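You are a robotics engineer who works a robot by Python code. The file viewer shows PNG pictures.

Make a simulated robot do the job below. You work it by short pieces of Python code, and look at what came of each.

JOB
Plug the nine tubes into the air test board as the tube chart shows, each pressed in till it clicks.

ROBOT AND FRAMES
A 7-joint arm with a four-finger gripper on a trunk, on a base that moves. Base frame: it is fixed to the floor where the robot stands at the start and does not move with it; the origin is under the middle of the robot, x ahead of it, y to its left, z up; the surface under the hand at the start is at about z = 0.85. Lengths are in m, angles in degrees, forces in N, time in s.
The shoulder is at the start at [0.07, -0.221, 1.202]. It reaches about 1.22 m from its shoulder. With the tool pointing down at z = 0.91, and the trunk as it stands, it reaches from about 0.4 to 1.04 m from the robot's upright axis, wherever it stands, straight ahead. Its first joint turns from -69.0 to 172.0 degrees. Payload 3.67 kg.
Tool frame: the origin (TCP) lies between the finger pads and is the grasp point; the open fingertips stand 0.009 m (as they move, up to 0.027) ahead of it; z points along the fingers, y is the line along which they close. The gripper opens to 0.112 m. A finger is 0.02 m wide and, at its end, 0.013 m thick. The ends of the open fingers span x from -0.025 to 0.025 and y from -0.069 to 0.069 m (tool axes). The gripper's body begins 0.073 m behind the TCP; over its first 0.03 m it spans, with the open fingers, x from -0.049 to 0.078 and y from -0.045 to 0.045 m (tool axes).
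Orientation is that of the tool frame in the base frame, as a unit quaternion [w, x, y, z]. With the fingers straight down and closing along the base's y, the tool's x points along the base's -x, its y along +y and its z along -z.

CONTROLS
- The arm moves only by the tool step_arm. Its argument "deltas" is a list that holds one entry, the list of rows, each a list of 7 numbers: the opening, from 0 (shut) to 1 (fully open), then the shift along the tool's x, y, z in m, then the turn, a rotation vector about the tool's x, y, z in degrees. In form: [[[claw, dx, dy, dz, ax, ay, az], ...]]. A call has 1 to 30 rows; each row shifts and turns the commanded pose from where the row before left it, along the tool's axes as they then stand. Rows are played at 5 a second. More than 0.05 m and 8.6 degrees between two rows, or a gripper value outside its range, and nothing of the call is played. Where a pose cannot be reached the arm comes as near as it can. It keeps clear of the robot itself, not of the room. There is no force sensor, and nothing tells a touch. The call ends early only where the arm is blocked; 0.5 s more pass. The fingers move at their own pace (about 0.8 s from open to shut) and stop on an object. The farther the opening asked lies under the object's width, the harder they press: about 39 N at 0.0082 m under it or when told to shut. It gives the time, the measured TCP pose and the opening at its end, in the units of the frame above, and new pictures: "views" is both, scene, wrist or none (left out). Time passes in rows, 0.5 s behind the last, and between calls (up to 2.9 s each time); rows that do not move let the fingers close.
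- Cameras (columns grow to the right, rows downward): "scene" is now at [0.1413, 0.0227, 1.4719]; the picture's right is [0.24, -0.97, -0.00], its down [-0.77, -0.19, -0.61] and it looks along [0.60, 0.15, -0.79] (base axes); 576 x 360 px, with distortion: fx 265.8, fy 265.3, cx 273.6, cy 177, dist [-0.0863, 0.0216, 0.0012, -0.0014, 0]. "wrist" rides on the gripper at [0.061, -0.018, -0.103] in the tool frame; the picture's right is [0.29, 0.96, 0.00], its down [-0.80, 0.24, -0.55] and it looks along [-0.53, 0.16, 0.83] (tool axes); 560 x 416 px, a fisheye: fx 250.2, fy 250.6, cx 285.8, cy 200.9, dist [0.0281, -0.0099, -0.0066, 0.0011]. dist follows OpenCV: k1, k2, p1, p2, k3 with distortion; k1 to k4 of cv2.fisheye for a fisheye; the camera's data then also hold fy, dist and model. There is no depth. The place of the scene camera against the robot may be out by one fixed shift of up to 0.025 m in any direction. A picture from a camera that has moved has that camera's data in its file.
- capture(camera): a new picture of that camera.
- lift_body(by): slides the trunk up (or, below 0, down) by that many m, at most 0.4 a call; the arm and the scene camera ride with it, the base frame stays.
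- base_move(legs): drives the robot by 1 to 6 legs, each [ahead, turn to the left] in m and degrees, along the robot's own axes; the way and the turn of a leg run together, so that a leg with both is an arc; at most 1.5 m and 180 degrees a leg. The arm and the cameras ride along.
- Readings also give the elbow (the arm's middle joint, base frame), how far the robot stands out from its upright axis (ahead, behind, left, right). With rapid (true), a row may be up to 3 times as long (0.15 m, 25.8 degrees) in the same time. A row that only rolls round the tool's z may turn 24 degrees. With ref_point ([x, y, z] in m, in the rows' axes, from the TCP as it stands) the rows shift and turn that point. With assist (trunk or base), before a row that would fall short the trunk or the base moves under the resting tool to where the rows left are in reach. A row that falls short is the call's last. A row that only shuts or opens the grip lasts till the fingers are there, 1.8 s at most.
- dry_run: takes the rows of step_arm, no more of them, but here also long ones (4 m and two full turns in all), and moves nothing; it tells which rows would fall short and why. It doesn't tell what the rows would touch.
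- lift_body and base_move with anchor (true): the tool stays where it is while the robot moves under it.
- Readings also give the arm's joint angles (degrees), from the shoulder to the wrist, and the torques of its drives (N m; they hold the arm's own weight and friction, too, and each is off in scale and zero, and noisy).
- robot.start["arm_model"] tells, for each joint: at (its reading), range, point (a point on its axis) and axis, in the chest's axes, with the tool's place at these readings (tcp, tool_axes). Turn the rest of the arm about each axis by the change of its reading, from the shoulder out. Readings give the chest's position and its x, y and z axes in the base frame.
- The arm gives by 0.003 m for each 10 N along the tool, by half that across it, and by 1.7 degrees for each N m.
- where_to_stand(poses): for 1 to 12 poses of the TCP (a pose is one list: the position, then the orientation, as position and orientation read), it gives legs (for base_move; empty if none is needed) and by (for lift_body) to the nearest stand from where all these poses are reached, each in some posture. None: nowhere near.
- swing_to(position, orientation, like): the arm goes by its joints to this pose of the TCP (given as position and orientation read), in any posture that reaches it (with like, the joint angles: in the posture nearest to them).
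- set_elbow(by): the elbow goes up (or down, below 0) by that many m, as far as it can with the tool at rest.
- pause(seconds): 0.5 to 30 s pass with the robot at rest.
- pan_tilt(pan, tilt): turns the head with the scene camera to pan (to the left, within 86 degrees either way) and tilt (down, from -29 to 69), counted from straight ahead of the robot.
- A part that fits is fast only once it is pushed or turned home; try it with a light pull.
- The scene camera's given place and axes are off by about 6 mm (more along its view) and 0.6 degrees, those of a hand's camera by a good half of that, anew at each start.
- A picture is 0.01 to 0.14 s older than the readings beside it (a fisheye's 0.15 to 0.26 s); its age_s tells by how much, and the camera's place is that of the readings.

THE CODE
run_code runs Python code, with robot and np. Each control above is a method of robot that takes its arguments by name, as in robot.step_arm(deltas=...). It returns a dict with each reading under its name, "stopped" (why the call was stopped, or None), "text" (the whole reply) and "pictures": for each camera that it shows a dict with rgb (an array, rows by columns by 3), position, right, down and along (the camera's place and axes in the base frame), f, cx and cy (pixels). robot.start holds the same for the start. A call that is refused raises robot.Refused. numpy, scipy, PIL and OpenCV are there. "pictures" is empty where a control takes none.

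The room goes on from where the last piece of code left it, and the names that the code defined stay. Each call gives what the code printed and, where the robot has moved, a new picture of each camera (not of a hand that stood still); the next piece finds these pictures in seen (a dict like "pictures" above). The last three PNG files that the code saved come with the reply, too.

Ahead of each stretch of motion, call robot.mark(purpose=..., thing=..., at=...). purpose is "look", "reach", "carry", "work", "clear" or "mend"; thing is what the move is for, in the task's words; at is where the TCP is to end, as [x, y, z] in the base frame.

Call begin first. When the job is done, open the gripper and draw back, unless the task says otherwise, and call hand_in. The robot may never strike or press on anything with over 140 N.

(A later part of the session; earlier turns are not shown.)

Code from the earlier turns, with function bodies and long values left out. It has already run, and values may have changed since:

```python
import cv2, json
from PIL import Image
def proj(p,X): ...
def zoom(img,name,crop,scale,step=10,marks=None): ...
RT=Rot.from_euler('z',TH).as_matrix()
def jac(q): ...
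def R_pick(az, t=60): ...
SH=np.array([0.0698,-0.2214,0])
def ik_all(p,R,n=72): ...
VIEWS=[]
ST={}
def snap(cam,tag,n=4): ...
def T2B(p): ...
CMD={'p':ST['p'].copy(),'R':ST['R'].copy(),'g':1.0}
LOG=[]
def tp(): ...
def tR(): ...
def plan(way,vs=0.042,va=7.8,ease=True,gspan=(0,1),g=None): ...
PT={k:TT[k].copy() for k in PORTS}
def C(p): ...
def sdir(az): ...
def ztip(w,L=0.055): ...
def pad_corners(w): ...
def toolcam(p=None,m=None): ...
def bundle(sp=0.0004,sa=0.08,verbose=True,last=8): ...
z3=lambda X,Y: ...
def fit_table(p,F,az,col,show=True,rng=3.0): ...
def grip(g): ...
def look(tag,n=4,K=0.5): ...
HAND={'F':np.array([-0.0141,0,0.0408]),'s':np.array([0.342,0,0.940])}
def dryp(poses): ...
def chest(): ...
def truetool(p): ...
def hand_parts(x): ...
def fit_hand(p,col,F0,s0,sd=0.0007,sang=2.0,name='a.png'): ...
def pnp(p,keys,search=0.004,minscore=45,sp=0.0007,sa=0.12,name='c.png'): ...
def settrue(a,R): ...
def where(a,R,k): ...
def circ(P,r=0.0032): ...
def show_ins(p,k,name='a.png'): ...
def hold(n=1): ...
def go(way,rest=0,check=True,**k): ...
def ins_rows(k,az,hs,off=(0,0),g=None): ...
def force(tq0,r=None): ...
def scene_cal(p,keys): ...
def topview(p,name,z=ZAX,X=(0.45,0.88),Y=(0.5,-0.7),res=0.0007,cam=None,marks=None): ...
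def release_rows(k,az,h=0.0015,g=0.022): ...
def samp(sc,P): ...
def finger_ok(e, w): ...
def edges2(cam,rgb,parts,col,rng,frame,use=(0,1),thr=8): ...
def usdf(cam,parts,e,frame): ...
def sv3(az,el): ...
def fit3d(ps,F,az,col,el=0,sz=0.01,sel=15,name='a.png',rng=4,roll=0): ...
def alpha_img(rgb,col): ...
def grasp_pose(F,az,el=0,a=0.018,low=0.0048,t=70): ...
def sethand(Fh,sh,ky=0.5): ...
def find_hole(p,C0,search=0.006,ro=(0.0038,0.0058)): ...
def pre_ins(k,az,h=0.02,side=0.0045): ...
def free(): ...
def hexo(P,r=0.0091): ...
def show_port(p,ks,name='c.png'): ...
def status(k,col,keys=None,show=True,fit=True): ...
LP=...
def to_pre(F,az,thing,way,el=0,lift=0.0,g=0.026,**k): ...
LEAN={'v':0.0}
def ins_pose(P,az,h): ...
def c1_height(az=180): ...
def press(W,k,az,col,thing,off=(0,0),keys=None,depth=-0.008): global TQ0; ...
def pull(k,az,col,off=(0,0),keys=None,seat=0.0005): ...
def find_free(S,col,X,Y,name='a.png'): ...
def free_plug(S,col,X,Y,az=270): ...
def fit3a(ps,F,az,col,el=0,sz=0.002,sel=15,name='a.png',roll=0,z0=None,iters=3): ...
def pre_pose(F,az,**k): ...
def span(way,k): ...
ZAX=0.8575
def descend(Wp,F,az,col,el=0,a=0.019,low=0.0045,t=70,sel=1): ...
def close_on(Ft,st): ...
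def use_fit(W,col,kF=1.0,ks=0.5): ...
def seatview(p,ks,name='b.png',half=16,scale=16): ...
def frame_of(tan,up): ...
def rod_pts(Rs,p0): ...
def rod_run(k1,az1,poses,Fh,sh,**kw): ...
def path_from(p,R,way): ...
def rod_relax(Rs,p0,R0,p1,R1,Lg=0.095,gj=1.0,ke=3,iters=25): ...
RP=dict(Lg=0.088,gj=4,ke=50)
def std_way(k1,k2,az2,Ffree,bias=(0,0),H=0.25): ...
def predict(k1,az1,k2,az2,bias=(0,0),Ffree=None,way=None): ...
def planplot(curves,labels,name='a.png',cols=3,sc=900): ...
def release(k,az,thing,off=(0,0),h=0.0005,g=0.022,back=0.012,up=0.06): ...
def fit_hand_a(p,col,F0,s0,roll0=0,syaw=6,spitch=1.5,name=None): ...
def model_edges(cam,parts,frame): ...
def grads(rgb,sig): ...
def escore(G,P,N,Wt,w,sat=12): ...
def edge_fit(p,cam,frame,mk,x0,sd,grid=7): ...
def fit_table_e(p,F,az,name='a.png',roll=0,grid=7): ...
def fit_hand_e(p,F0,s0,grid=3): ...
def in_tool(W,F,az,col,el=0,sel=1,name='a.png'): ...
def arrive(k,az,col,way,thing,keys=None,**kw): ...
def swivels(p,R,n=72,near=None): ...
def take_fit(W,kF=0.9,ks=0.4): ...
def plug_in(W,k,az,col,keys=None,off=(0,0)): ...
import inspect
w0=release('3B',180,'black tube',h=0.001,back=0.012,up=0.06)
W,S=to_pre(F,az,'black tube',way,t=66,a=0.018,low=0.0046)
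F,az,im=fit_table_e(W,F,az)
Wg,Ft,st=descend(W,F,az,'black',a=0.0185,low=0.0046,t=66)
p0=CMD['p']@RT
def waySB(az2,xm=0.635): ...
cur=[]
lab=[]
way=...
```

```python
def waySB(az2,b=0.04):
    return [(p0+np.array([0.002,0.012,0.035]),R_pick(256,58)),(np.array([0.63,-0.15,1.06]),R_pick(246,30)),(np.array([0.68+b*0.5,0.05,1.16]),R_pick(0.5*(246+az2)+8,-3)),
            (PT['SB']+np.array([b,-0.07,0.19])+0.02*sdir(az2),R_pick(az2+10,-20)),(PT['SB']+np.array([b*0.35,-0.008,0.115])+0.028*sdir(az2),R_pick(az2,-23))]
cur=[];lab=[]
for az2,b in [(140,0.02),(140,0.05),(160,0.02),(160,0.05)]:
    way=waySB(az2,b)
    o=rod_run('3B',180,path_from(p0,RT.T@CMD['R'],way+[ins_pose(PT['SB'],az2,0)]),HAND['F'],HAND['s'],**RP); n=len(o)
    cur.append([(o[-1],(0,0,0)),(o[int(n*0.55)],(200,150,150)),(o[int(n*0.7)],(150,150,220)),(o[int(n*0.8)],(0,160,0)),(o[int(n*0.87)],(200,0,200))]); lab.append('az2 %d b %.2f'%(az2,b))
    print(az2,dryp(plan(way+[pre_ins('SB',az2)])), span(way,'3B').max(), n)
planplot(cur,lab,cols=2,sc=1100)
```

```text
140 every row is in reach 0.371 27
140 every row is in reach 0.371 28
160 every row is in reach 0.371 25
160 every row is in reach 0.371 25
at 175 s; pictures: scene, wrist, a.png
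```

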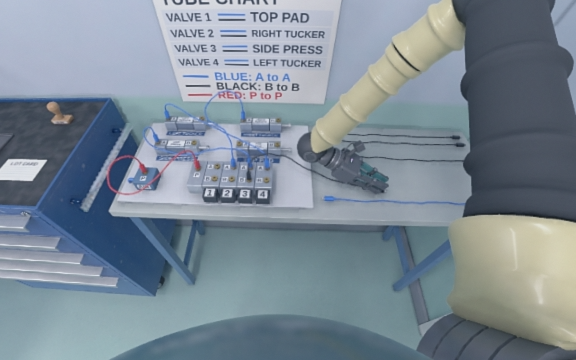

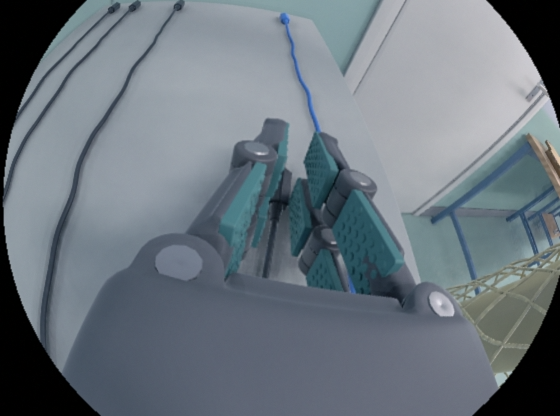

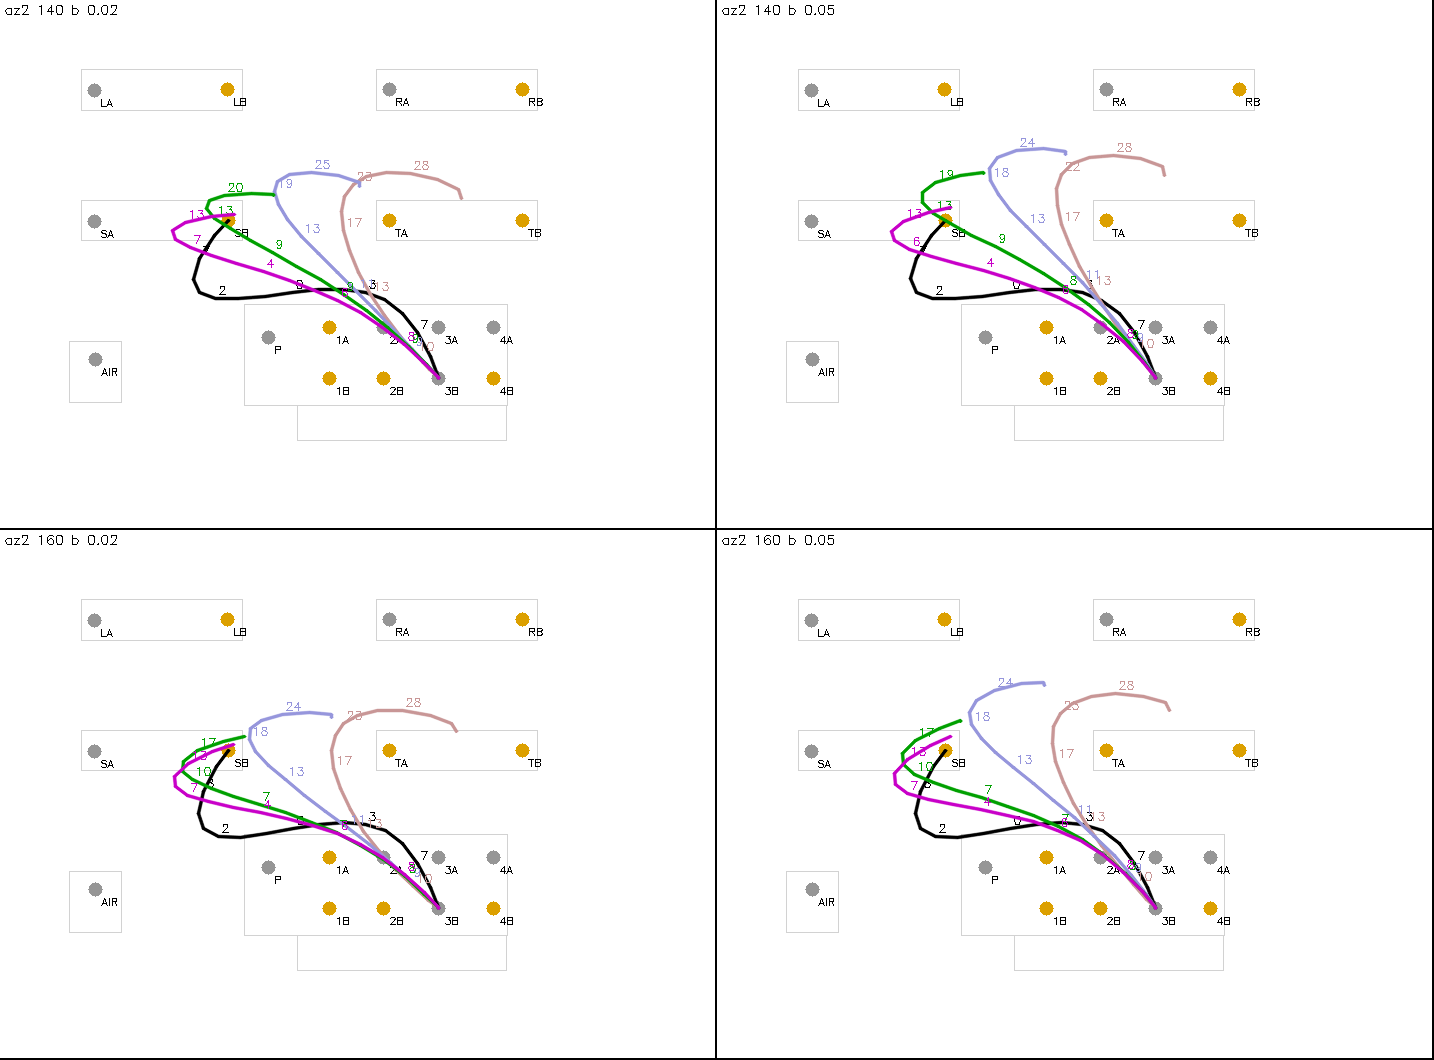

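```python
az2=152; way=waySB(az2,0.05); way[-1]=(PT['SB']+np.array([0.010,-0.005,0.115])+0.028*sdir(az2),R_pick(az2,-23))
W,S=arrive('SB',az2,'black',way,'black tube',side=0.005)
```

```text
t 180.6 rows 26 tcp [0.6697 0.3026 0.9625] err mm [-2.2  0.2 -0. ] deg [-0.03 -0.05 -0.01] w 0.0151 q [125.8, -8.6, 31.6, 92.8, -64.2, -48.0, 120.4] chest z 1.2399  
  mean tcp [0.6699 0.3027 0.962 ] err [-2.   0.4 -0.6] [0.   0.01 0.04]
  pnp ['1A', '1B', '2B', 'TA'] d [-1.2 -0.8  1.5] [-0.04 -0.04 -0.  ] max 0.2
  pin off SB: [-5.5 -4.9] mm, face height 21.0 mm, lean [-0.9  0.4] deg
  in hand(e) F [-0.0139 -0.0006  0.0424] pitch,yaw,roll [23.9 -0.3 -3.1] tip [-0.0103 -0.0006  0.0507] score 67.5
at 181 s; pictures: scene, wrist, a.png, c.png, sc.png
```

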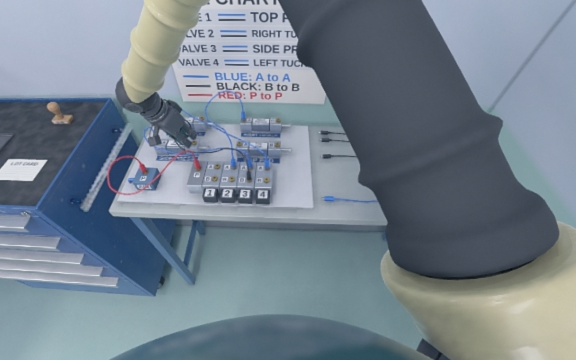

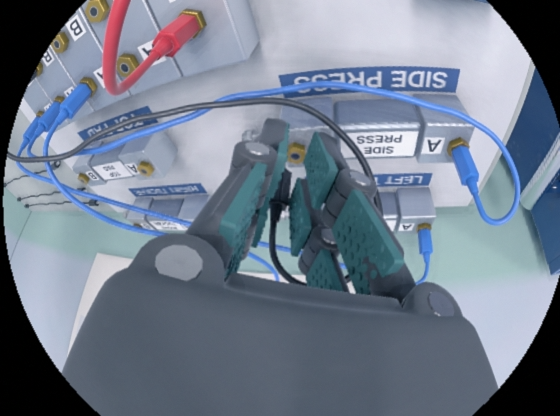

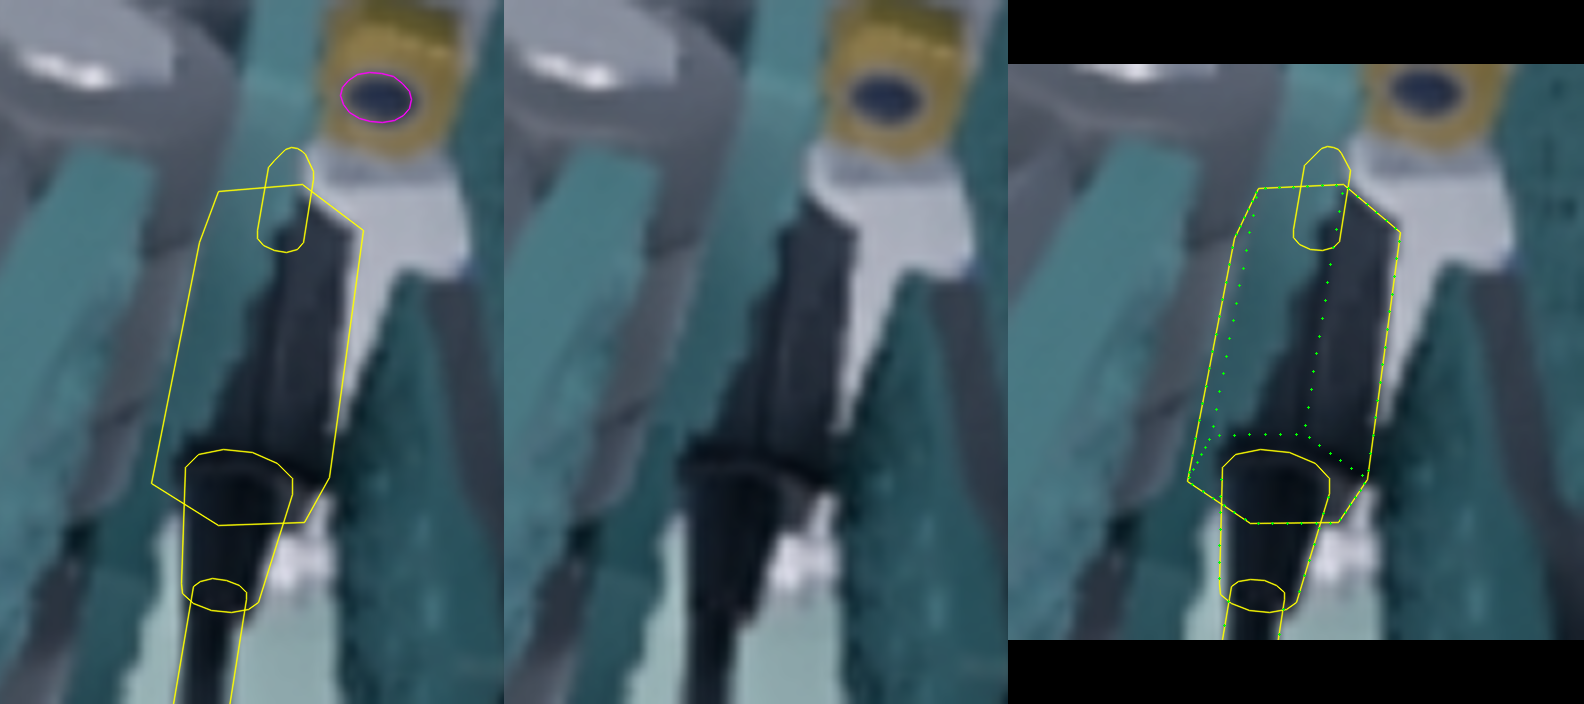

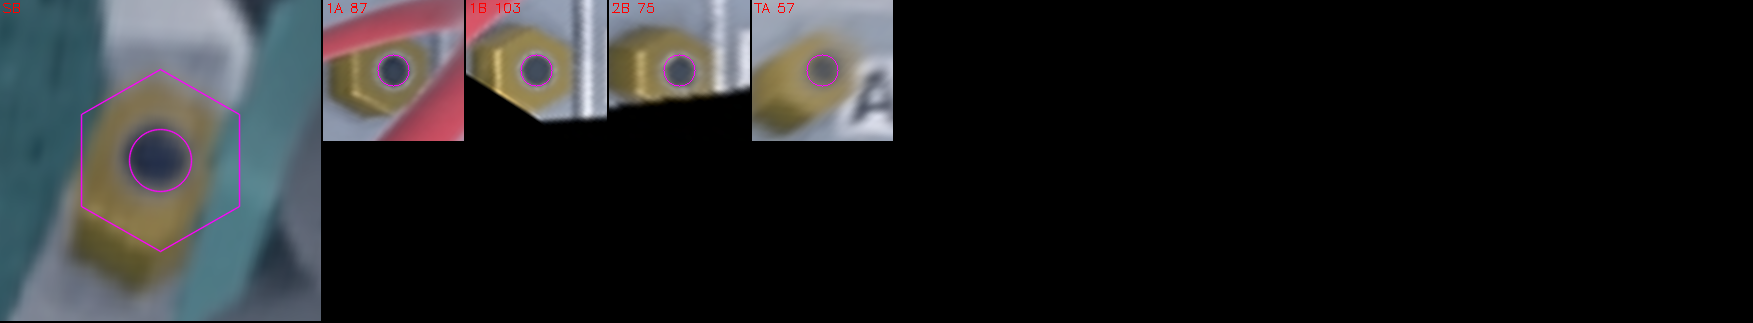

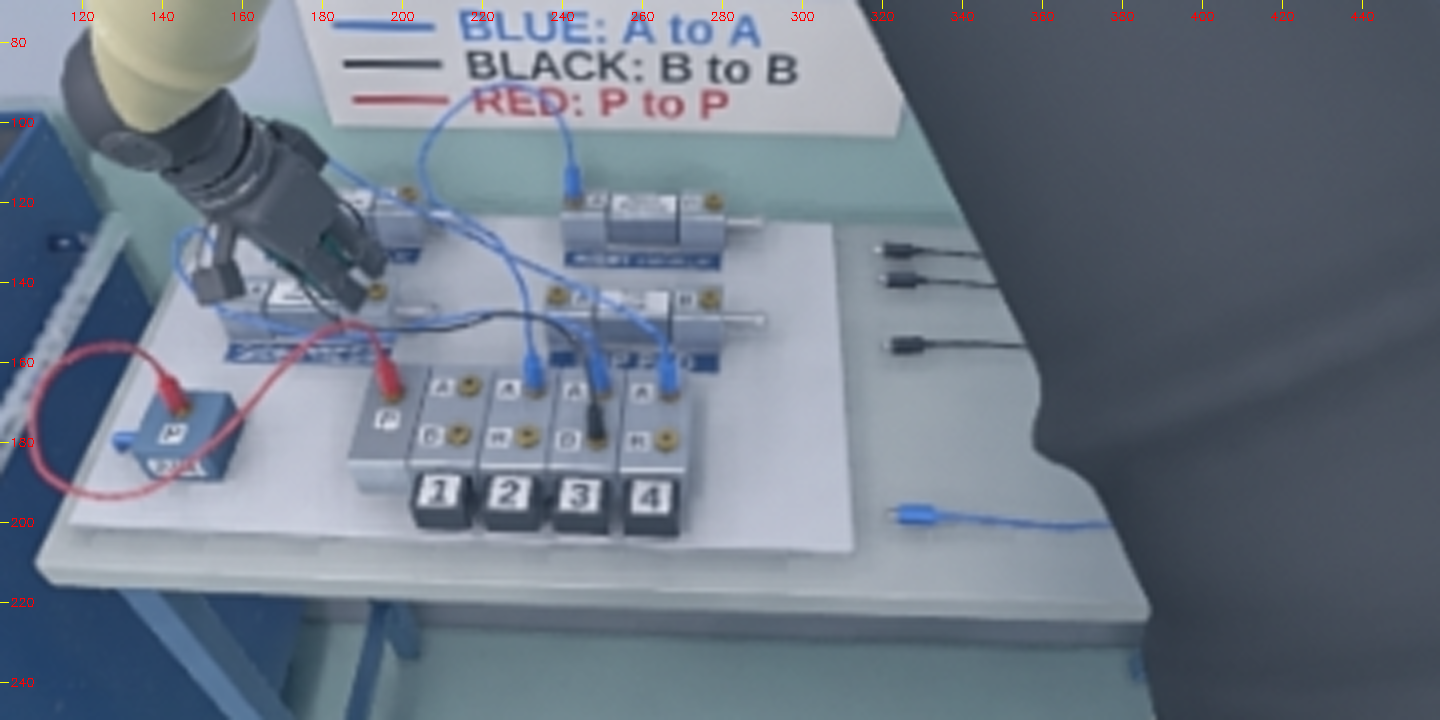

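```python
a,R=pnp(W,['SB','1A','1B','2B','TA'],minscore=42,search=0.006,sp=0.002); where(a,R,'SB')
take_fit(W)
d=plug_in(W,'SB',az2,'black')
S=snap('scene','SB in'); zoom(S['rgb'],'sc.png',(100,70,460,250),4,20)
```

```text
pnp ['SB', '1A', '1B', '2B', 'TA'] d [-1.  -1.3  1.1] [-0.05 -0.08 -0.07] max 0.32
  pin off SB: [-5.4 -5.5] mm, face height 20.7 mm, lean [-0.8  0.4] deg
t 182.8 rows 11 tcp [0.6735 0.3098 0.9409] err mm [-0.4  2.5  6.8] deg [-0.14 -1.19  0.11] w 0.0151 q [124.1, -10.3, 30.3, 91.4, -65.6, -46.8, 122.2] chest z 1.2397  
  mean tcp [0.6744 0.31   0.9409] err [0.5 2.7 6.8] [-0.19 -1.21  0.13]
  pnp ['1A'] d [-0.7 -1.5  1.9] [-0.03  0.   -0.01] max 0.01
  >> face off SB: [0.6 1.1 1.3] mm  force 15.2
t 184.2 rows 5 tcp [0.6742 0.309  0.945 ] err mm [ 0.3  1.7 -1.9] deg [0.49 0.33 0.31] w 0.0151 q [124.1, -9.2, 31.0, 91.3, -64.4, -46.9, 120.5] chest z 1.238  
  mean tcp [0.6748 0.3093 0.9436] err [ 0.8  2.  -3.3] [0.44 0.34 0.22]
  drop 1B 1.81
  pnp ['1A', 'TA'] d [ 1.9 -2.6 -1. ] [-0.05 -0.08 -0.49] max 0.09
  >> face off SB: [ 2.5 -1.4  0.4] mm  force -10.2
at 184 s; pictures: scene, wrist, a.png, b.png, sc.png
```

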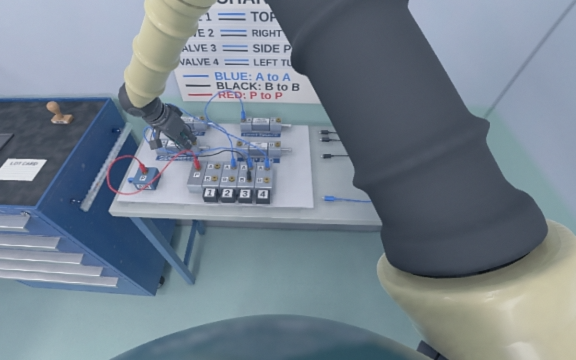

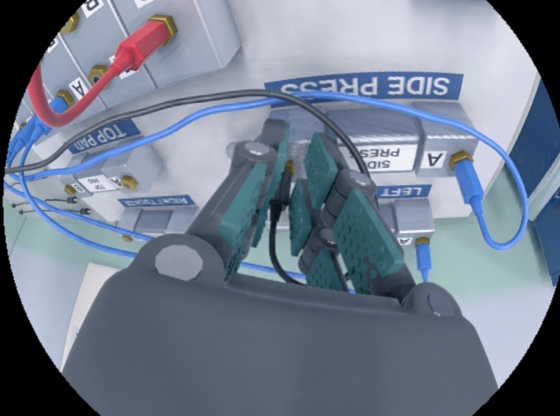

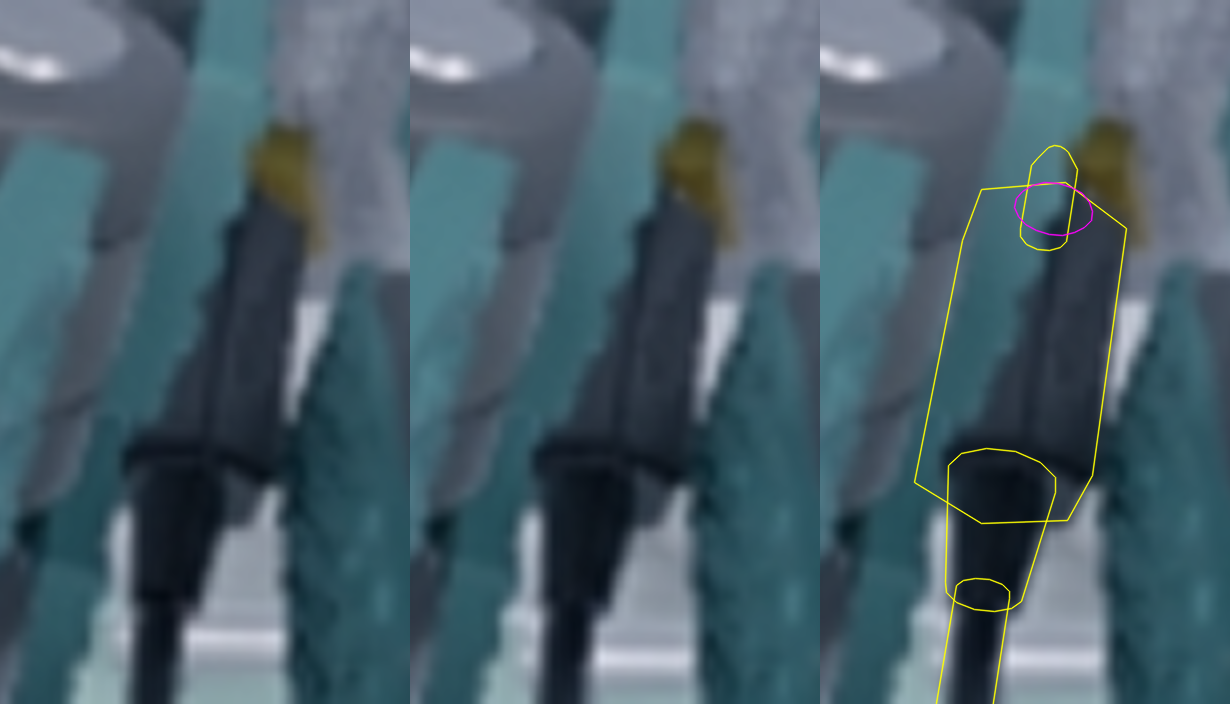

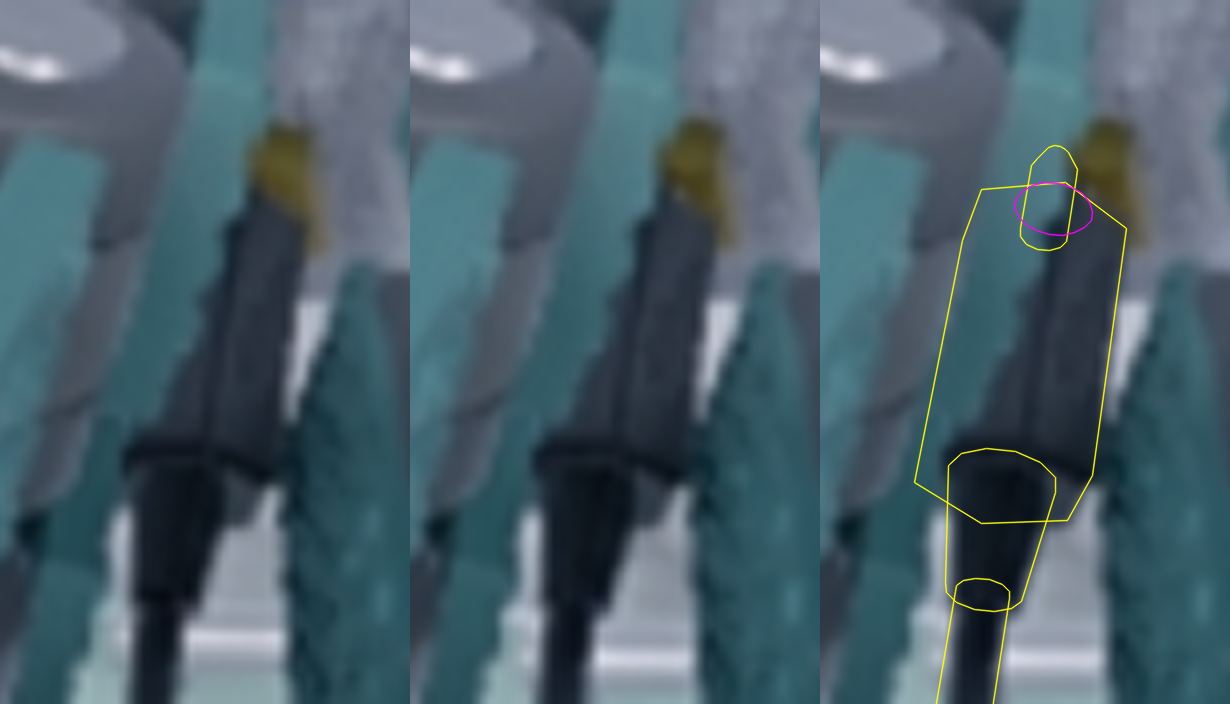

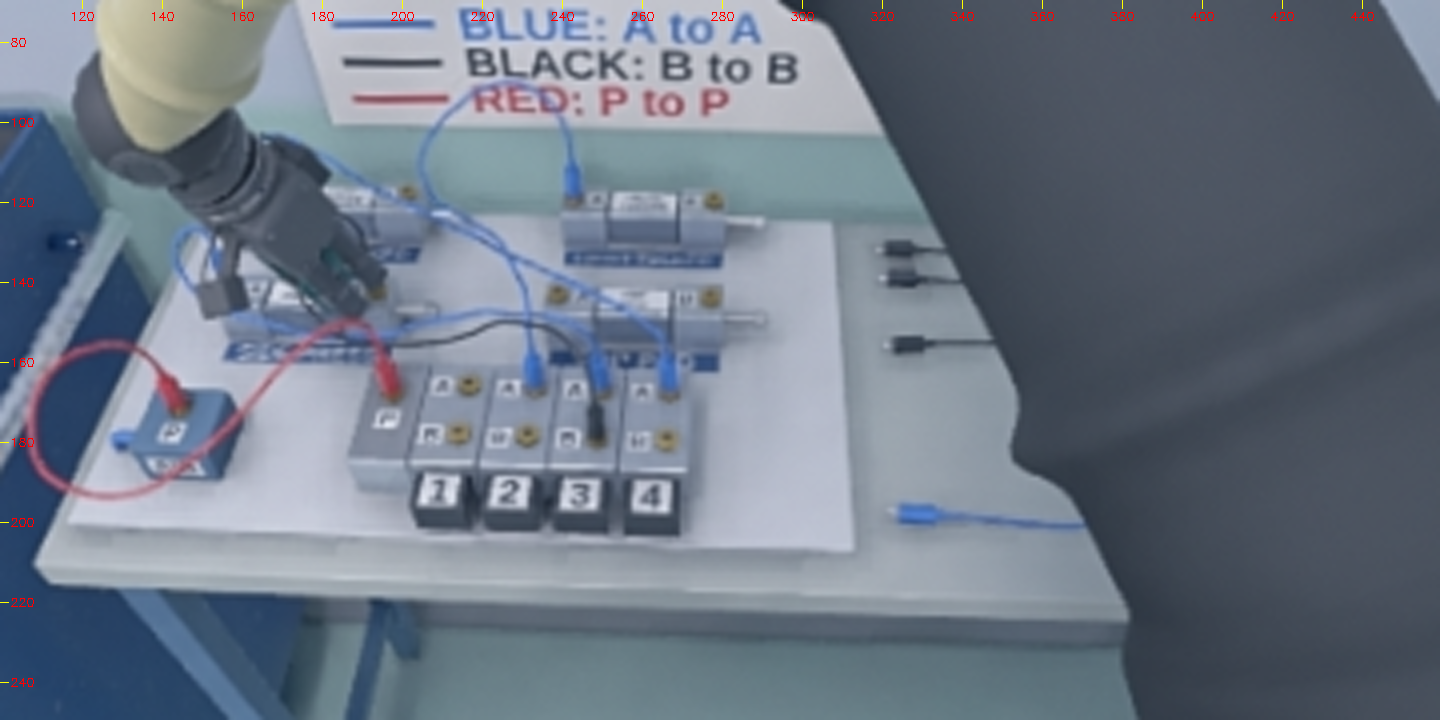

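```python
print(LP)
F=np.array([0.530,-0.117,ZAX]); az=90
w0=release('SB',az2,'black tube',h=0.001,back=0.004,up=0.07)
way=[w0,(np.array([0.61,0.22,1.085]),R_pick(148,-6)),(np.array([0.55,-0.03,1.06]),R_pick(120,38)),(np.array([0.533,-0.15,0.965]),R_pick(97,61))]
print(dryp(plan(way+[pre_pose(F,az,t=70,a=0.019,low=0.0046)])))
W,S=to_pre(F,az,'blue tube',way,t=70,a=0.019,low=0.0046)
F,az,el=fit3a([W],F,az,'blue',sz=0.00004,sel=1)
Image.fromarray(cv2.resize(W['rgb'],None,fx=2,fy=2,interpolation=cv2.INTER_CUBIC)).save('b.png')
zoom(S['rgb'],'sc.png',(100,70,460,250),4,20)
```

```text
{'b1': (0.53, -0.117), 'k1': (0.558, -0.126), 'b2': (0.603, -0.123), 'b3': (0.664, -0.11), 'k2': (0.698, -0.128), 'b4': (0.745, -0.11), 'k3': (0.776, -0.129), 'k4': (0.814, -0.129)}
t 185.0 rows 1 tcp [0.6748 0.3097 0.9443] err mm [0.9 2.4 1.2] deg [ 0.07 -0.23  0.29] w 0.0216 q [124.2, -9.7, 30.7, 91.3, -64.5, -47.1, 120.8] chest z 1.2394  
every row is in reach
t 189.5 rows 21 tcp [ 0.5309 -0.1785  0.9147] err mm [2.9 2.5 2.8] deg [-0.71  0.01  1.08] w 0.0245 q [138.5, 104.0, 17.8, 120.9, -36.6, -44.8, 89.3] chest z 1.2396 stopped in row 21: the arm was blocked; the commanded pose is now the measured one ['stopped in row 21: the arm was blocked; the commanded pose is now the measured one']
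!!! STOP time_s: 189.5
position: [0.5525, 0.0917, 0.9147]
orientation: [-0.49, 0.417, 0.709, 0.288]
gripper_width: 0.0245
joint angles: [138.5, 104.0, 17.8, 120.9, -36.6, -44.8, 89.3]
joint torques: [10.23, -21.28, 16.89, 8.45, 0.98, -0.1, 0.03]
elbow: [0.4793, -0.5179, 1.1307]
joints allow a turn about the tool's z of: [90.0, -290.0]
trunk travel left (down, up): [-0.689, 0.151]
robot x, y, heading: [-0.0521, -0.0202, 45.3]
stands out: [0.539, 0.28, 0.3, 0.817]
chest position: [-0.0531, -0.0215, 1.2396]
chest axes: [[0.701, 0.7132, -0.0012], [-0.7132, 0.701, -0.0005], [0.0005, 0.0013, 1.0]]
head pan, tilt: [-15.0, 52.1]
stopped in row 21: the arm was blocked; the commanded pose is now the measured one
Traceback (most recent call last):
  File "code92", line 6, in <module>
    W,S=to_pre(F,az,'blue tube',way,t=70,a=0.019,low=0.0046)
        ~~~~~~^^^^^^^^^^^^^^^^^^^^^^^^^^^^^^^^^^^^^^^^^^^^^^
  File "code48", line 14, in to_pre
    go(way+[(pp,pR)],rest=2,g=g/WMAX,gspan=(0.3,0.9))
    ~~^^^^^^^^^^^^^^^^^^^^^^^^^^^^^^^^^^^^^^^^^^^^^^^
  File "code30", line 9, in go
    return play(pl)
  File "code12", line 38, in play
    print('!!! STOP',r['text']); raise RuntimeError('stopped')
                                 ^^^^^^^^^^^^^^^^^^^^^^^^^^^^^
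RuntimeError: stopped
at 189 s; pictures: scene, wrist
```

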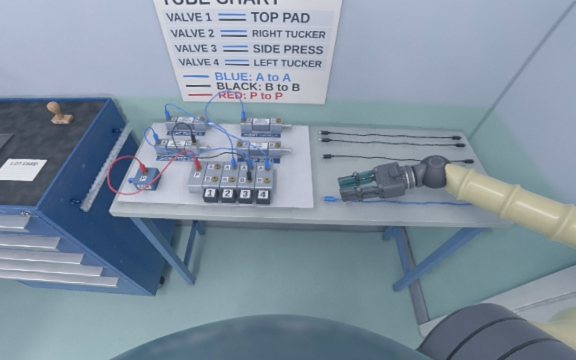

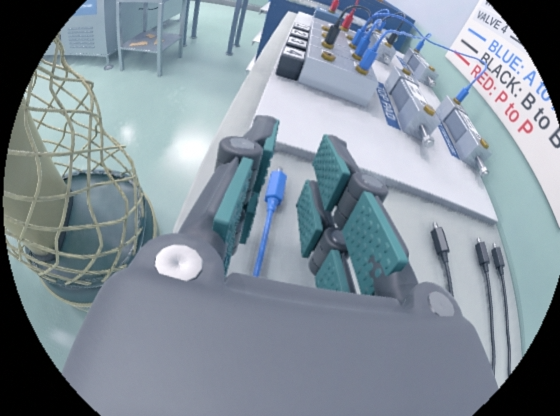

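```python
am=robot.start['arm_model']
print([ (j['range']) for j in am['joints']] if 'joints' in am else am)
for l in LOG[-14:]: print(l[0],np.round(l[2],3),l[4],l[5])
print('elbow bench',np.array(ST['r']['elbow'])@RT)
S=snap('scene','blocked',6); Image.fromarray(cv2.resize(S['rgb'],None,fx=2.6,fy=2.6,interpolation=cv2.INTER_CUBIC)).save('sc.png')
print([ (i,v['tag'],v['cam']) for i,v in enumerate(VIEWS)][:30])
```

```text
{'at': [158.56, -13.26, 26.44, 105.17, 2.13, -49.85, 27.95], 'range': [[-66.0, 170.0], [-23.0, 147.0], [-147.0, 147.0], [2.0, 144.0], [-164.0, 164.0], [-115.0, 115.0], [-172.0, 172.0]], 'point': [[0.0698, -0.1361, 0.0001], [0.0698, -0.2214, 0.0001], [0.1253, -0.1856, 0.1415], [0.2839, -0.0862, 0.4558], [0.4078, -0.0189, 0.3847], [0.6282, 0.098, 0.1742], [0.6282, 0.098, 0.1192]], 'axis': [[0.0, -1.0, 0.0001], [0.9308, 0.0, -0.3654], [0.3557, 0.2295, 0.906], [-0.4896, 0.8715, -0.0286], [0.6753, 0.3582, -0.6448], [0.4688, -0.8833, 0.0002], [0.0002, -0.0001, -1.0]], 'slides': [False, False, False, False, False, False, False], 'tcp': [0.6282, 0.098, -0.0473], 'tool_axes': [[-1.0, -0.0001, -0.0002], [-0.0001, 1.0, -0.0001], [0.0002, -0.0001, -1.0]]}
159.2 [ 0.561 -0.164  0.885] [161.7, 97.7, -10.7, 116.3, -26.4, -40.1, 79.3] [14.64, -31.77, 17.21, 7.5, 0.97, -0.33, -0.06]
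159.7 [ 0.561 -0.164  0.886] [162.1, 97.8, -11.0, 116.3, -26.6, -40.1, 79.6] [14.77, -32.31, 17.21, 7.74, 0.98, -0.44, 0.03]
164.7 [0.53  0.099 0.965] [132.0, 16.9, 33.9, 131.2, -102.7, -44.5, 124.3] [35.86, -0.95, 10.13, -2.9, -0.29, -0.47, 0.05]
167.1 [0.527 0.102 0.944] [129.7, 15.3, 33.4, 131.0, -107.2, -45.6, 128.9] [25.76, -0.76, 4.67, 0.28, 0.66, 0.86, 0.24]
168.2 [0.53  0.101 0.944] [130.2, 16.0, 33.3, 130.6, -104.5, -44.2, 125.9] [41.78, 0.66, 11.1, -5.43, -0.58, -1.55, 0.1]
169.0 [0.528 0.1   0.945] [130.0, 15.8, 33.3, 130.8, -105.5, -44.5, 126.8] [36.67, -1.0, 9.87, -3.47, -0.42, -0.65, 0.13]
173.3 [ 0.583 -0.243  0.916] [116.2, 29.5, 20.4, 112.5, -78.7, -97.5, 2.6] [40.63, -6.35, 8.34, -1.53, 0.09, -1.75, 0.08]
174.6 [ 0.576 -0.271  0.887] [114.4, 31.1, 18.3, 112.5, -81.1, -95.3, 3.4] [40.73, -4.61, 7.86, -0.64, -0.05, -1.64, 0.1]
175.2 [ 0.574 -0.27   0.888] [114.5, 31.1, 18.3, 112.6, -81.2, -95.2, 3.4] [39.11, -6.92, 7.8, -0.92, 0.09, -1.35, 0.12]
180.6 [0.67  0.303 0.962] [125.8, -8.6, 31.6, 92.8, -64.2, -48.0, 120.4] [45.1, 8.74, 7.37, -9.83, -0.28, -0.59, -0.02]
182.8 [0.674 0.31  0.941] [124.1, -10.3, 30.3, 91.4, -65.6, -46.8, 122.2] [34.23, 6.54, 4.74, -4.97, 0.75, 0.43, 0.21]
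184.2 [0.674 0.309 0.945] [124.1, -9.2, 31.0, 91.3, -64.4, -46.9, 120.5] [52.81, 10.13, 7.77, -12.7, -1.12, -1.16, 0.09]
185.0 [0.675 0.31  0.944] [124.2, -9.7, 30.7, 91.3, -64.5, -47.1, 120.8] [45.86, 7.83, 6.41, -9.62, -0.53, -0.51, 0.13]
189.5 [ 0.531 -0.178  0.915] [138.5, 104.0, 17.8, 120.9, -36.6, -44.8, 89.3] [10.23, -21.28, 16.89, 8.45, 0.98, -0.1, 0.03]
elbow bench [ 0.17998927 -0.68231427  1.1307    ]
[(0, 'start', 'wrist'), (1, 'start', 'scene'), (2, 'turned', 'scene'), (3, 'turned', 'wrist'), (4, 'panned', 'scene'), (5, 'lifted', 'wrist'), (6, 'way1', 'wrist'), (7, 'way2', 'wrist'), (8, 'pre red L', 'wrist'), (9, 'pre red', 'scene'), (10, 'at red L', 'wrist'), (11, 'closed red L', 'wrist'), (12, 'short of P', 'wrist'), (13, 'short of P', 'scene'), (14, 'pre P', 'wrist'), (15, 'pre P', 'scene'), (16, 'over P', 'wrist'), (17, 'over P', 'wrist'), (18, 'over P', 'wrist'), (19, 'in P', 'wrist'), (20, 'in P', 'wrist'), (21, 'in P', 'wrist'), (22, 'in P', 'wrist'), (23, 'in P', 'wrist'), (24, 'in P', 'wrist'), (25, 'P in', 'scene'), (26, 'pre red R', 'wrist'), (27, 'pre red R', 'scene'), (28, 'at red R', 'wrist'), (29, 'at red R', 'scene')]
at 189 s; pictures: sc.png
```

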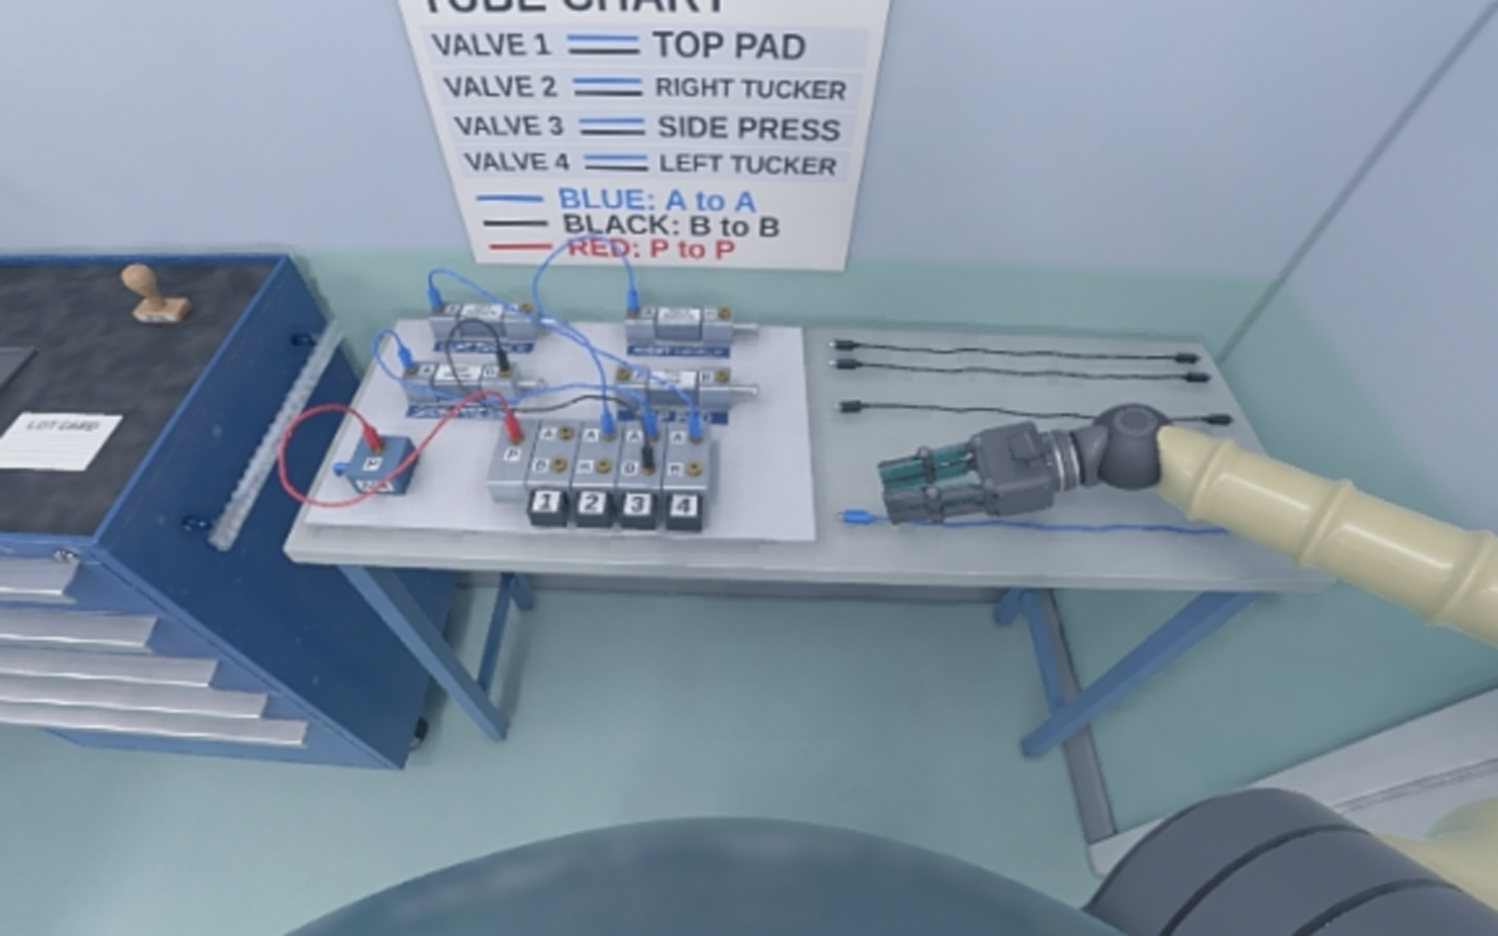

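```python
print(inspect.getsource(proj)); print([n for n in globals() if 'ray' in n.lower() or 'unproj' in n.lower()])
cam=C(S)
from scipy.optimize import least_squares
def hit(px,axis,val,x0):
    idx=[i for i in range(3) if i!=axis]
    def f(x):
        P=np.zeros(3); P[axis]=val; P[idx]=x; return proj(cam,T2B(P)[None])[0]-px
    x=least_squares(f,x0).x; P=np.zeros(3); P[axis]=val; P[idx]=x; return P
for px in [(1490,12),(1360,190),(1240,365)]:
    print('corner',hit(np.array(px)/2.6-0.3,0,0.870,[-0.7,1.0]).round(3))
for px in [(1090,845),(1095,865),(1045,600)]:
    print('floor',hit(np.array(px)/2.6-0.3,2,0.0,[0.5,-0.7]).round(3))
print('right end of bench',hit(np.array([1205,343])/2.6,2,0.851,[0.8,-0.7]).round(3),hit(np.array([1335,578])/2.6,2,0.851,[0.5,-0.7]).round(3))
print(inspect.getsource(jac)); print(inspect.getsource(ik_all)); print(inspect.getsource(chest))
# elbow at earlier picks
def elbow_of(qd):
    o=jac(np.radians(qd)); return o[3]
print(elbow_of(ST['r']['joint angles']))
```

```text
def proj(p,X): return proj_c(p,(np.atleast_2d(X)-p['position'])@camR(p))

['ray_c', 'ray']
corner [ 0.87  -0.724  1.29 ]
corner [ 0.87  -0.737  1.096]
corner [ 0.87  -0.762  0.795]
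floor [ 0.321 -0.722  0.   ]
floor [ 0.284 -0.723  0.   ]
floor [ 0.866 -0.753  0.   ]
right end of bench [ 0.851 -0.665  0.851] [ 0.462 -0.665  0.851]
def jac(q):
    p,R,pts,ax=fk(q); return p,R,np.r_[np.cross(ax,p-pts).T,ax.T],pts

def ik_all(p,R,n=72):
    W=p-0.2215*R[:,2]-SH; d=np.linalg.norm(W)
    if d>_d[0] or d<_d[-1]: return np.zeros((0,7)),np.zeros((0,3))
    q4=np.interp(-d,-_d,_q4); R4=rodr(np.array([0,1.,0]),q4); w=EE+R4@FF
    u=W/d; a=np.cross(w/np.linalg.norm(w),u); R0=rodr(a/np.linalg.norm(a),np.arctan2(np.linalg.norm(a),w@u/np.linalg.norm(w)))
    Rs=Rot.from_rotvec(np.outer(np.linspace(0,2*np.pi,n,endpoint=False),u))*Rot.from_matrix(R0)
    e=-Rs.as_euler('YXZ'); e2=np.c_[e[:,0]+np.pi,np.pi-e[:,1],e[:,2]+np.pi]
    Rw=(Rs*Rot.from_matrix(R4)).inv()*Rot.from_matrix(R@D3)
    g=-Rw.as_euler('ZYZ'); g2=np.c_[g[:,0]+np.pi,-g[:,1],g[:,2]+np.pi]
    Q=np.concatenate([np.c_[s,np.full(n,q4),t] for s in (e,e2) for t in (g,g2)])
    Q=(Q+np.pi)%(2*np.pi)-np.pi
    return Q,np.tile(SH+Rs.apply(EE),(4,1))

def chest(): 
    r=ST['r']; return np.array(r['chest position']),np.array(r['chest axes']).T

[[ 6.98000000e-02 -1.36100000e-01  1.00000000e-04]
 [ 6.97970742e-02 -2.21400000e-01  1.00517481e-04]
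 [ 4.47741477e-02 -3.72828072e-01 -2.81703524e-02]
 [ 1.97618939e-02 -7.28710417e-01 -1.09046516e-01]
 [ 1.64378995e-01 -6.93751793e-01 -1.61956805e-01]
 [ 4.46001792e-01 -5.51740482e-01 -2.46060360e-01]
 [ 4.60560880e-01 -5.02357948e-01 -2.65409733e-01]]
at 189 s; pictures: none, as the robot has not moved
```

```python
c,Rc=chest()
def elbow_T(qd,cz=None):
    pts=jac(np.radians(qd))[3]; return (Rc@pts[3]+c)@RT
for l in LOG:
    e=elbow_T(l[4])
    if e[1]<-0.55: print(l[0],np.round(l[2],3),l[4],'elbow',e.round(3),l[5][:4])
print('shoulder',((Rc@SH+c)@RT).round(3))
swivels(tp(),RT.T@ST['R'],n=48)
print('grasp'); swivels(*grasp_pose(F,90,t=70,a=0.019),n=48)
```

```text
12.0 [ 0.497 -0.186  0.918] [156.7, 67.5, -25.1, 126.1, 24.2, -35.1, 33.1] elbow [ 0.321 -0.617  1.396] [18.15, -30.09, 11.46, 2.56]
13.8 [ 0.497 -0.159  0.886] [144.2, 75.8, -11.7, 123.3, 18.7, -35.1, 35.2] elbow [ 0.323 -0.637  1.317] [16.47, -26.59, 12.1, 5.48]
14.4 [ 0.498 -0.16   0.886] [143.5, 75.6, -11.1, 123.0, 18.4, -35.7, 35.4] elbow [ 0.325 -0.636  1.317] [16.78, -25.66, 11.57, 4.36]
57.3 [ 0.603 -0.187  0.909] [126.9, 84.3, 19.0, 111.7, -3.1, -41.5, 62.4] elbow [ 0.3   -0.655  1.25 ] [19.2, -20.12, 16.74, 4.1]
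58.8 [ 0.604 -0.16   0.887] [117.3, 77.4, 23.7, 110.1, 5.9, -41.1, 52.9] elbow [ 0.351 -0.626  1.269] [23.59, -15.36, 15.76, 3.43]
59.3 [ 0.606 -0.16   0.886] [117.3, 77.3, 23.7, 110.1, 5.9, -41.1, 52.9] elbow [ 0.351 -0.626  1.269] [21.84, -16.03, 14.89, 3.12]
90.7 [ 0.662 -0.173  0.913] [111.2, 78.4, 35.6, 105.0, 0.6, -43.2, 62.2] elbow [ 0.35  -0.628  1.257] [24.1, -12.36, 16.61, 2.33]
92.2 [ 0.666 -0.147  0.886] [103.1, 74.7, 40.3, 103.6, 6.1, -41.4, 56.5] elbow [ 0.38  -0.608  1.249] [26.16, -7.18, 17.21, 2.4]
92.8 [ 0.666 -0.147  0.886] [103.1, 74.7, 40.3, 103.7, 6.1, -41.4, 56.5] elbow [ 0.38  -0.608  1.249] [26.1, -7.25, 17.0, 2.9]
122.2 [ 0.741 -0.174  0.911] [106.1, 70.7, 39.1, 93.8, 8.0, -48.5, 59.3] elbow [ 0.406 -0.587  1.266] [29.53, -8.11, 16.3, -0.9]
123.6 [ 0.746 -0.143  0.884] [100.1, 67.5, 42.8, 92.5, 11.2, -46.5, 56.2] elbow [ 0.431 -0.566  1.252] [32.09, -5.76, 16.78, -0.43]
124.1 [ 0.746 -0.144  0.884] [100.1, 67.5, 42.8, 92.5, 11.3, -46.6, 56.1] elbow [ 0.431 -0.566  1.252] [31.64, -5.86, 15.23, -0.34]
157.6 [ 0.559 -0.188  0.911] [162.8, 84.2, -19.0, 117.3, -1.9, -39.2, 59.1] elbow [ 0.275 -0.665  1.269] [15.68, -33.32, 16.1, 4.51]
159.2 [ 0.561 -0.164  0.885] [161.7, 97.7, -10.7, 116.3, -26.4, -40.1, 79.3] elbow [ 0.24  -0.672  1.156] [14.64, -31.77, 17.21, 7.5]
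159.7 [ 0.561 -0.164  0.886] [162.1, 97.8, -11.0, 116.3, -26.6, -40.1, 79.6] elbow [ 0.241 -0.672  1.155] [14.77, -32.31, 17.21, 7.74]
189.5 [ 0.531 -0.178  0.915] [138.5, 104.0, 17.8, 120.9, -36.6, -44.8, 89.3] elbow [ 0.181 -0.683  1.131] [10.23, -21.28, 16.89, 8.45]
shoulder [ 0.076 -0.184  1.24 ]
    [ 103.   -1.  -46.  121.   89. -114.  -10.] [ 0.57 -0.04  1.33]
    [ 107.    3.  -42.  121.   86. -108.  -10.] [ 0.57 -0.08  1.37]
    [ 111.    8.  -38.  121.   83. -101.   -9.] [ 0.57 -0.13  1.4 ]
    [115.  13. -35. 121.  80. -94.  -8.] [ 0.56 -0.18  1.43]
    [119.  18. -32. 121.  76. -88.  -7.] [ 0.55 -0.22  1.45]
    [122.  24. -29. 121.  73. -81.  -5.] [ 0.54 -0.27  1.46]
    [125.  29. -26. 121.  69. -75.  -3.] [ 0.52 -0.33  1.47]
    [129.  35. -24. 121.  65. -69.   0.] [ 0.5  -0.38  1.47]
    [132.  41. -22. 121.  60. -63.   4.] [ 0.48 -0.42  1.47]
    [135.  47. -20. 121.  55. -57.   8.] [ 0.45 -0.47  1.46]
    [138.  53. -18. 121.  48. -52.  13.] [ 0.42 -0.52  1.44]
    [141.  59. -17. 121.  41. -47.  19.] [ 0.39 -0.56  1.42]
    [145.  65. -16. 121.  32. -43.  27.] [ 0.36 -0.59  1.39]
    [149.  71. -16. 121.  22. -40.  36.] [ 0.33 -0.62  1.36]
    [156.  77. -18. 121.  11. -38.  46.] [ 0.3  -0.65  1.32]
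    [169.  83. -27. 121.  -1. -37.  57.] [ 0.27 -0.67  1.28]
    [  -2.   14. -146.  121.  -86. -109.  122.] [ 0.13 -0.32  0.74]
    [ 46.  93. 100. 121. -13. -38.  68.] [ 0.24 -0.68  1.24]
    [120.  96.  31. 121. -24. -40.  78.] [ 0.21 -0.68  1.19]
    [136. 102.  19. 121. -34. -44.  87.] [ 0.19 -0.68  1.15]
    [144. 108.  16. 121. -42. -48.  94.] [ 0.17 -0.68  1.1 ]
    [148. 114.  16. 121. -50. -53. 100.] [ 0.15 -0.66  1.05]
    [152. 120.  16. 121. -56. -58. 105.] [ 0.13 -0.64  1.  ]
    [155. 126.  18. 121. -61. -64. 109.] [ 0.12 -0.62  0.95]
    [158. 132.  19. 121. -66. -70. 113.] [ 0.11 -0.59  0.91]
    [162. 138.  21. 121. -70. -76. 115.] [ 0.1  -0.55  0.87]
    [165. 144.  23. 121. -73. -82. 118.] [ 0.1  -0.51  0.83]
grasp
    [ 104.    1.  -40.  120.   91. -109.  -10.] [ 0.57 -0.06  1.34]
    [ 108.    6.  -36.  120.   88. -102.  -10.] [ 0.58 -0.11  1.37]
    [111.  11. -32. 120.  85. -95. -10.] [ 0.57 -0.15  1.39]
    [114.  17. -29. 120.  81. -89.  -9.] [ 0.57 -0.2   1.41]
    [118.  22. -26. 120.  78. -82.  -7.] [ 0.56 -0.25  1.43]
    [120.  28. -23. 120.  74. -75.  -6.] [ 0.54 -0.3   1.44]
    [123.  34. -20. 120.  70. -69.  -4.] [ 0.52 -0.36  1.44]
    [126.  40. -17. 120.  66. -63.  -1.] [ 0.5  -0.41  1.44]
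    [128.  46. -15. 120.  61. -57.   3.] [ 0.48 -0.45  1.43]
    [130.  52. -13. 120.  55. -51.   7.] [ 0.45 -0.5   1.42]
    [132.  58. -10. 120.  48. -46.  13.] [ 0.42 -0.54  1.4 ]
    [134.  64.  -8. 120.  39. -41.  20.] [ 0.39 -0.58  1.37]
    [136.  70.  -5. 120.  29. -37.  29.] [ 0.36 -0.61  1.34]
    [138.  77.  -3. 120.  17. -35.  39.] [ 0.33 -0.63  1.3 ]
    [138.  83.   1. 120.   4. -34.  51.] [ 0.3  -0.65  1.26]
    [121.  89.  23. 120.  -9. -34.  63.] [ 0.27 -0.67  1.22]
    [  -1.    7. -145.  120.  -92. -111.  119.] [ 0.12 -0.26  0.73]
    [150.  95.  -3. 120. -22. -36.  74.] [ 0.24 -0.68  1.18]
    [150. 102.   2. 120. -33. -39.  84.] [ 0.21 -0.68  1.13]
    [151. 108.   5. 120. -43. -43.  92.] [ 0.18 -0.67  1.09]
    [153. 114.   7. 120. -50. -48.  99.] [ 0.16 -0.66  1.04]
    [155. 120.   9. 120. -57. -53. 104.] [ 0.14 -0.64  0.99]
    [157. 126.  12. 120. -63. -59. 108.] [ 0.12 -0.61  0.95]
    [159. 133.  14. 120. -67. -65. 111.] [ 0.11 -0.58  0.9 ]
    [161. 139.  17. 120. -72. -71. 114.] [ 0.1  -0.55  0.87]
    [164. 145.  19. 120. -76. -78. 116.] [ 0.09 -0.51  0.83]
at 189 s; pictures: none, as the robot has not moved
```

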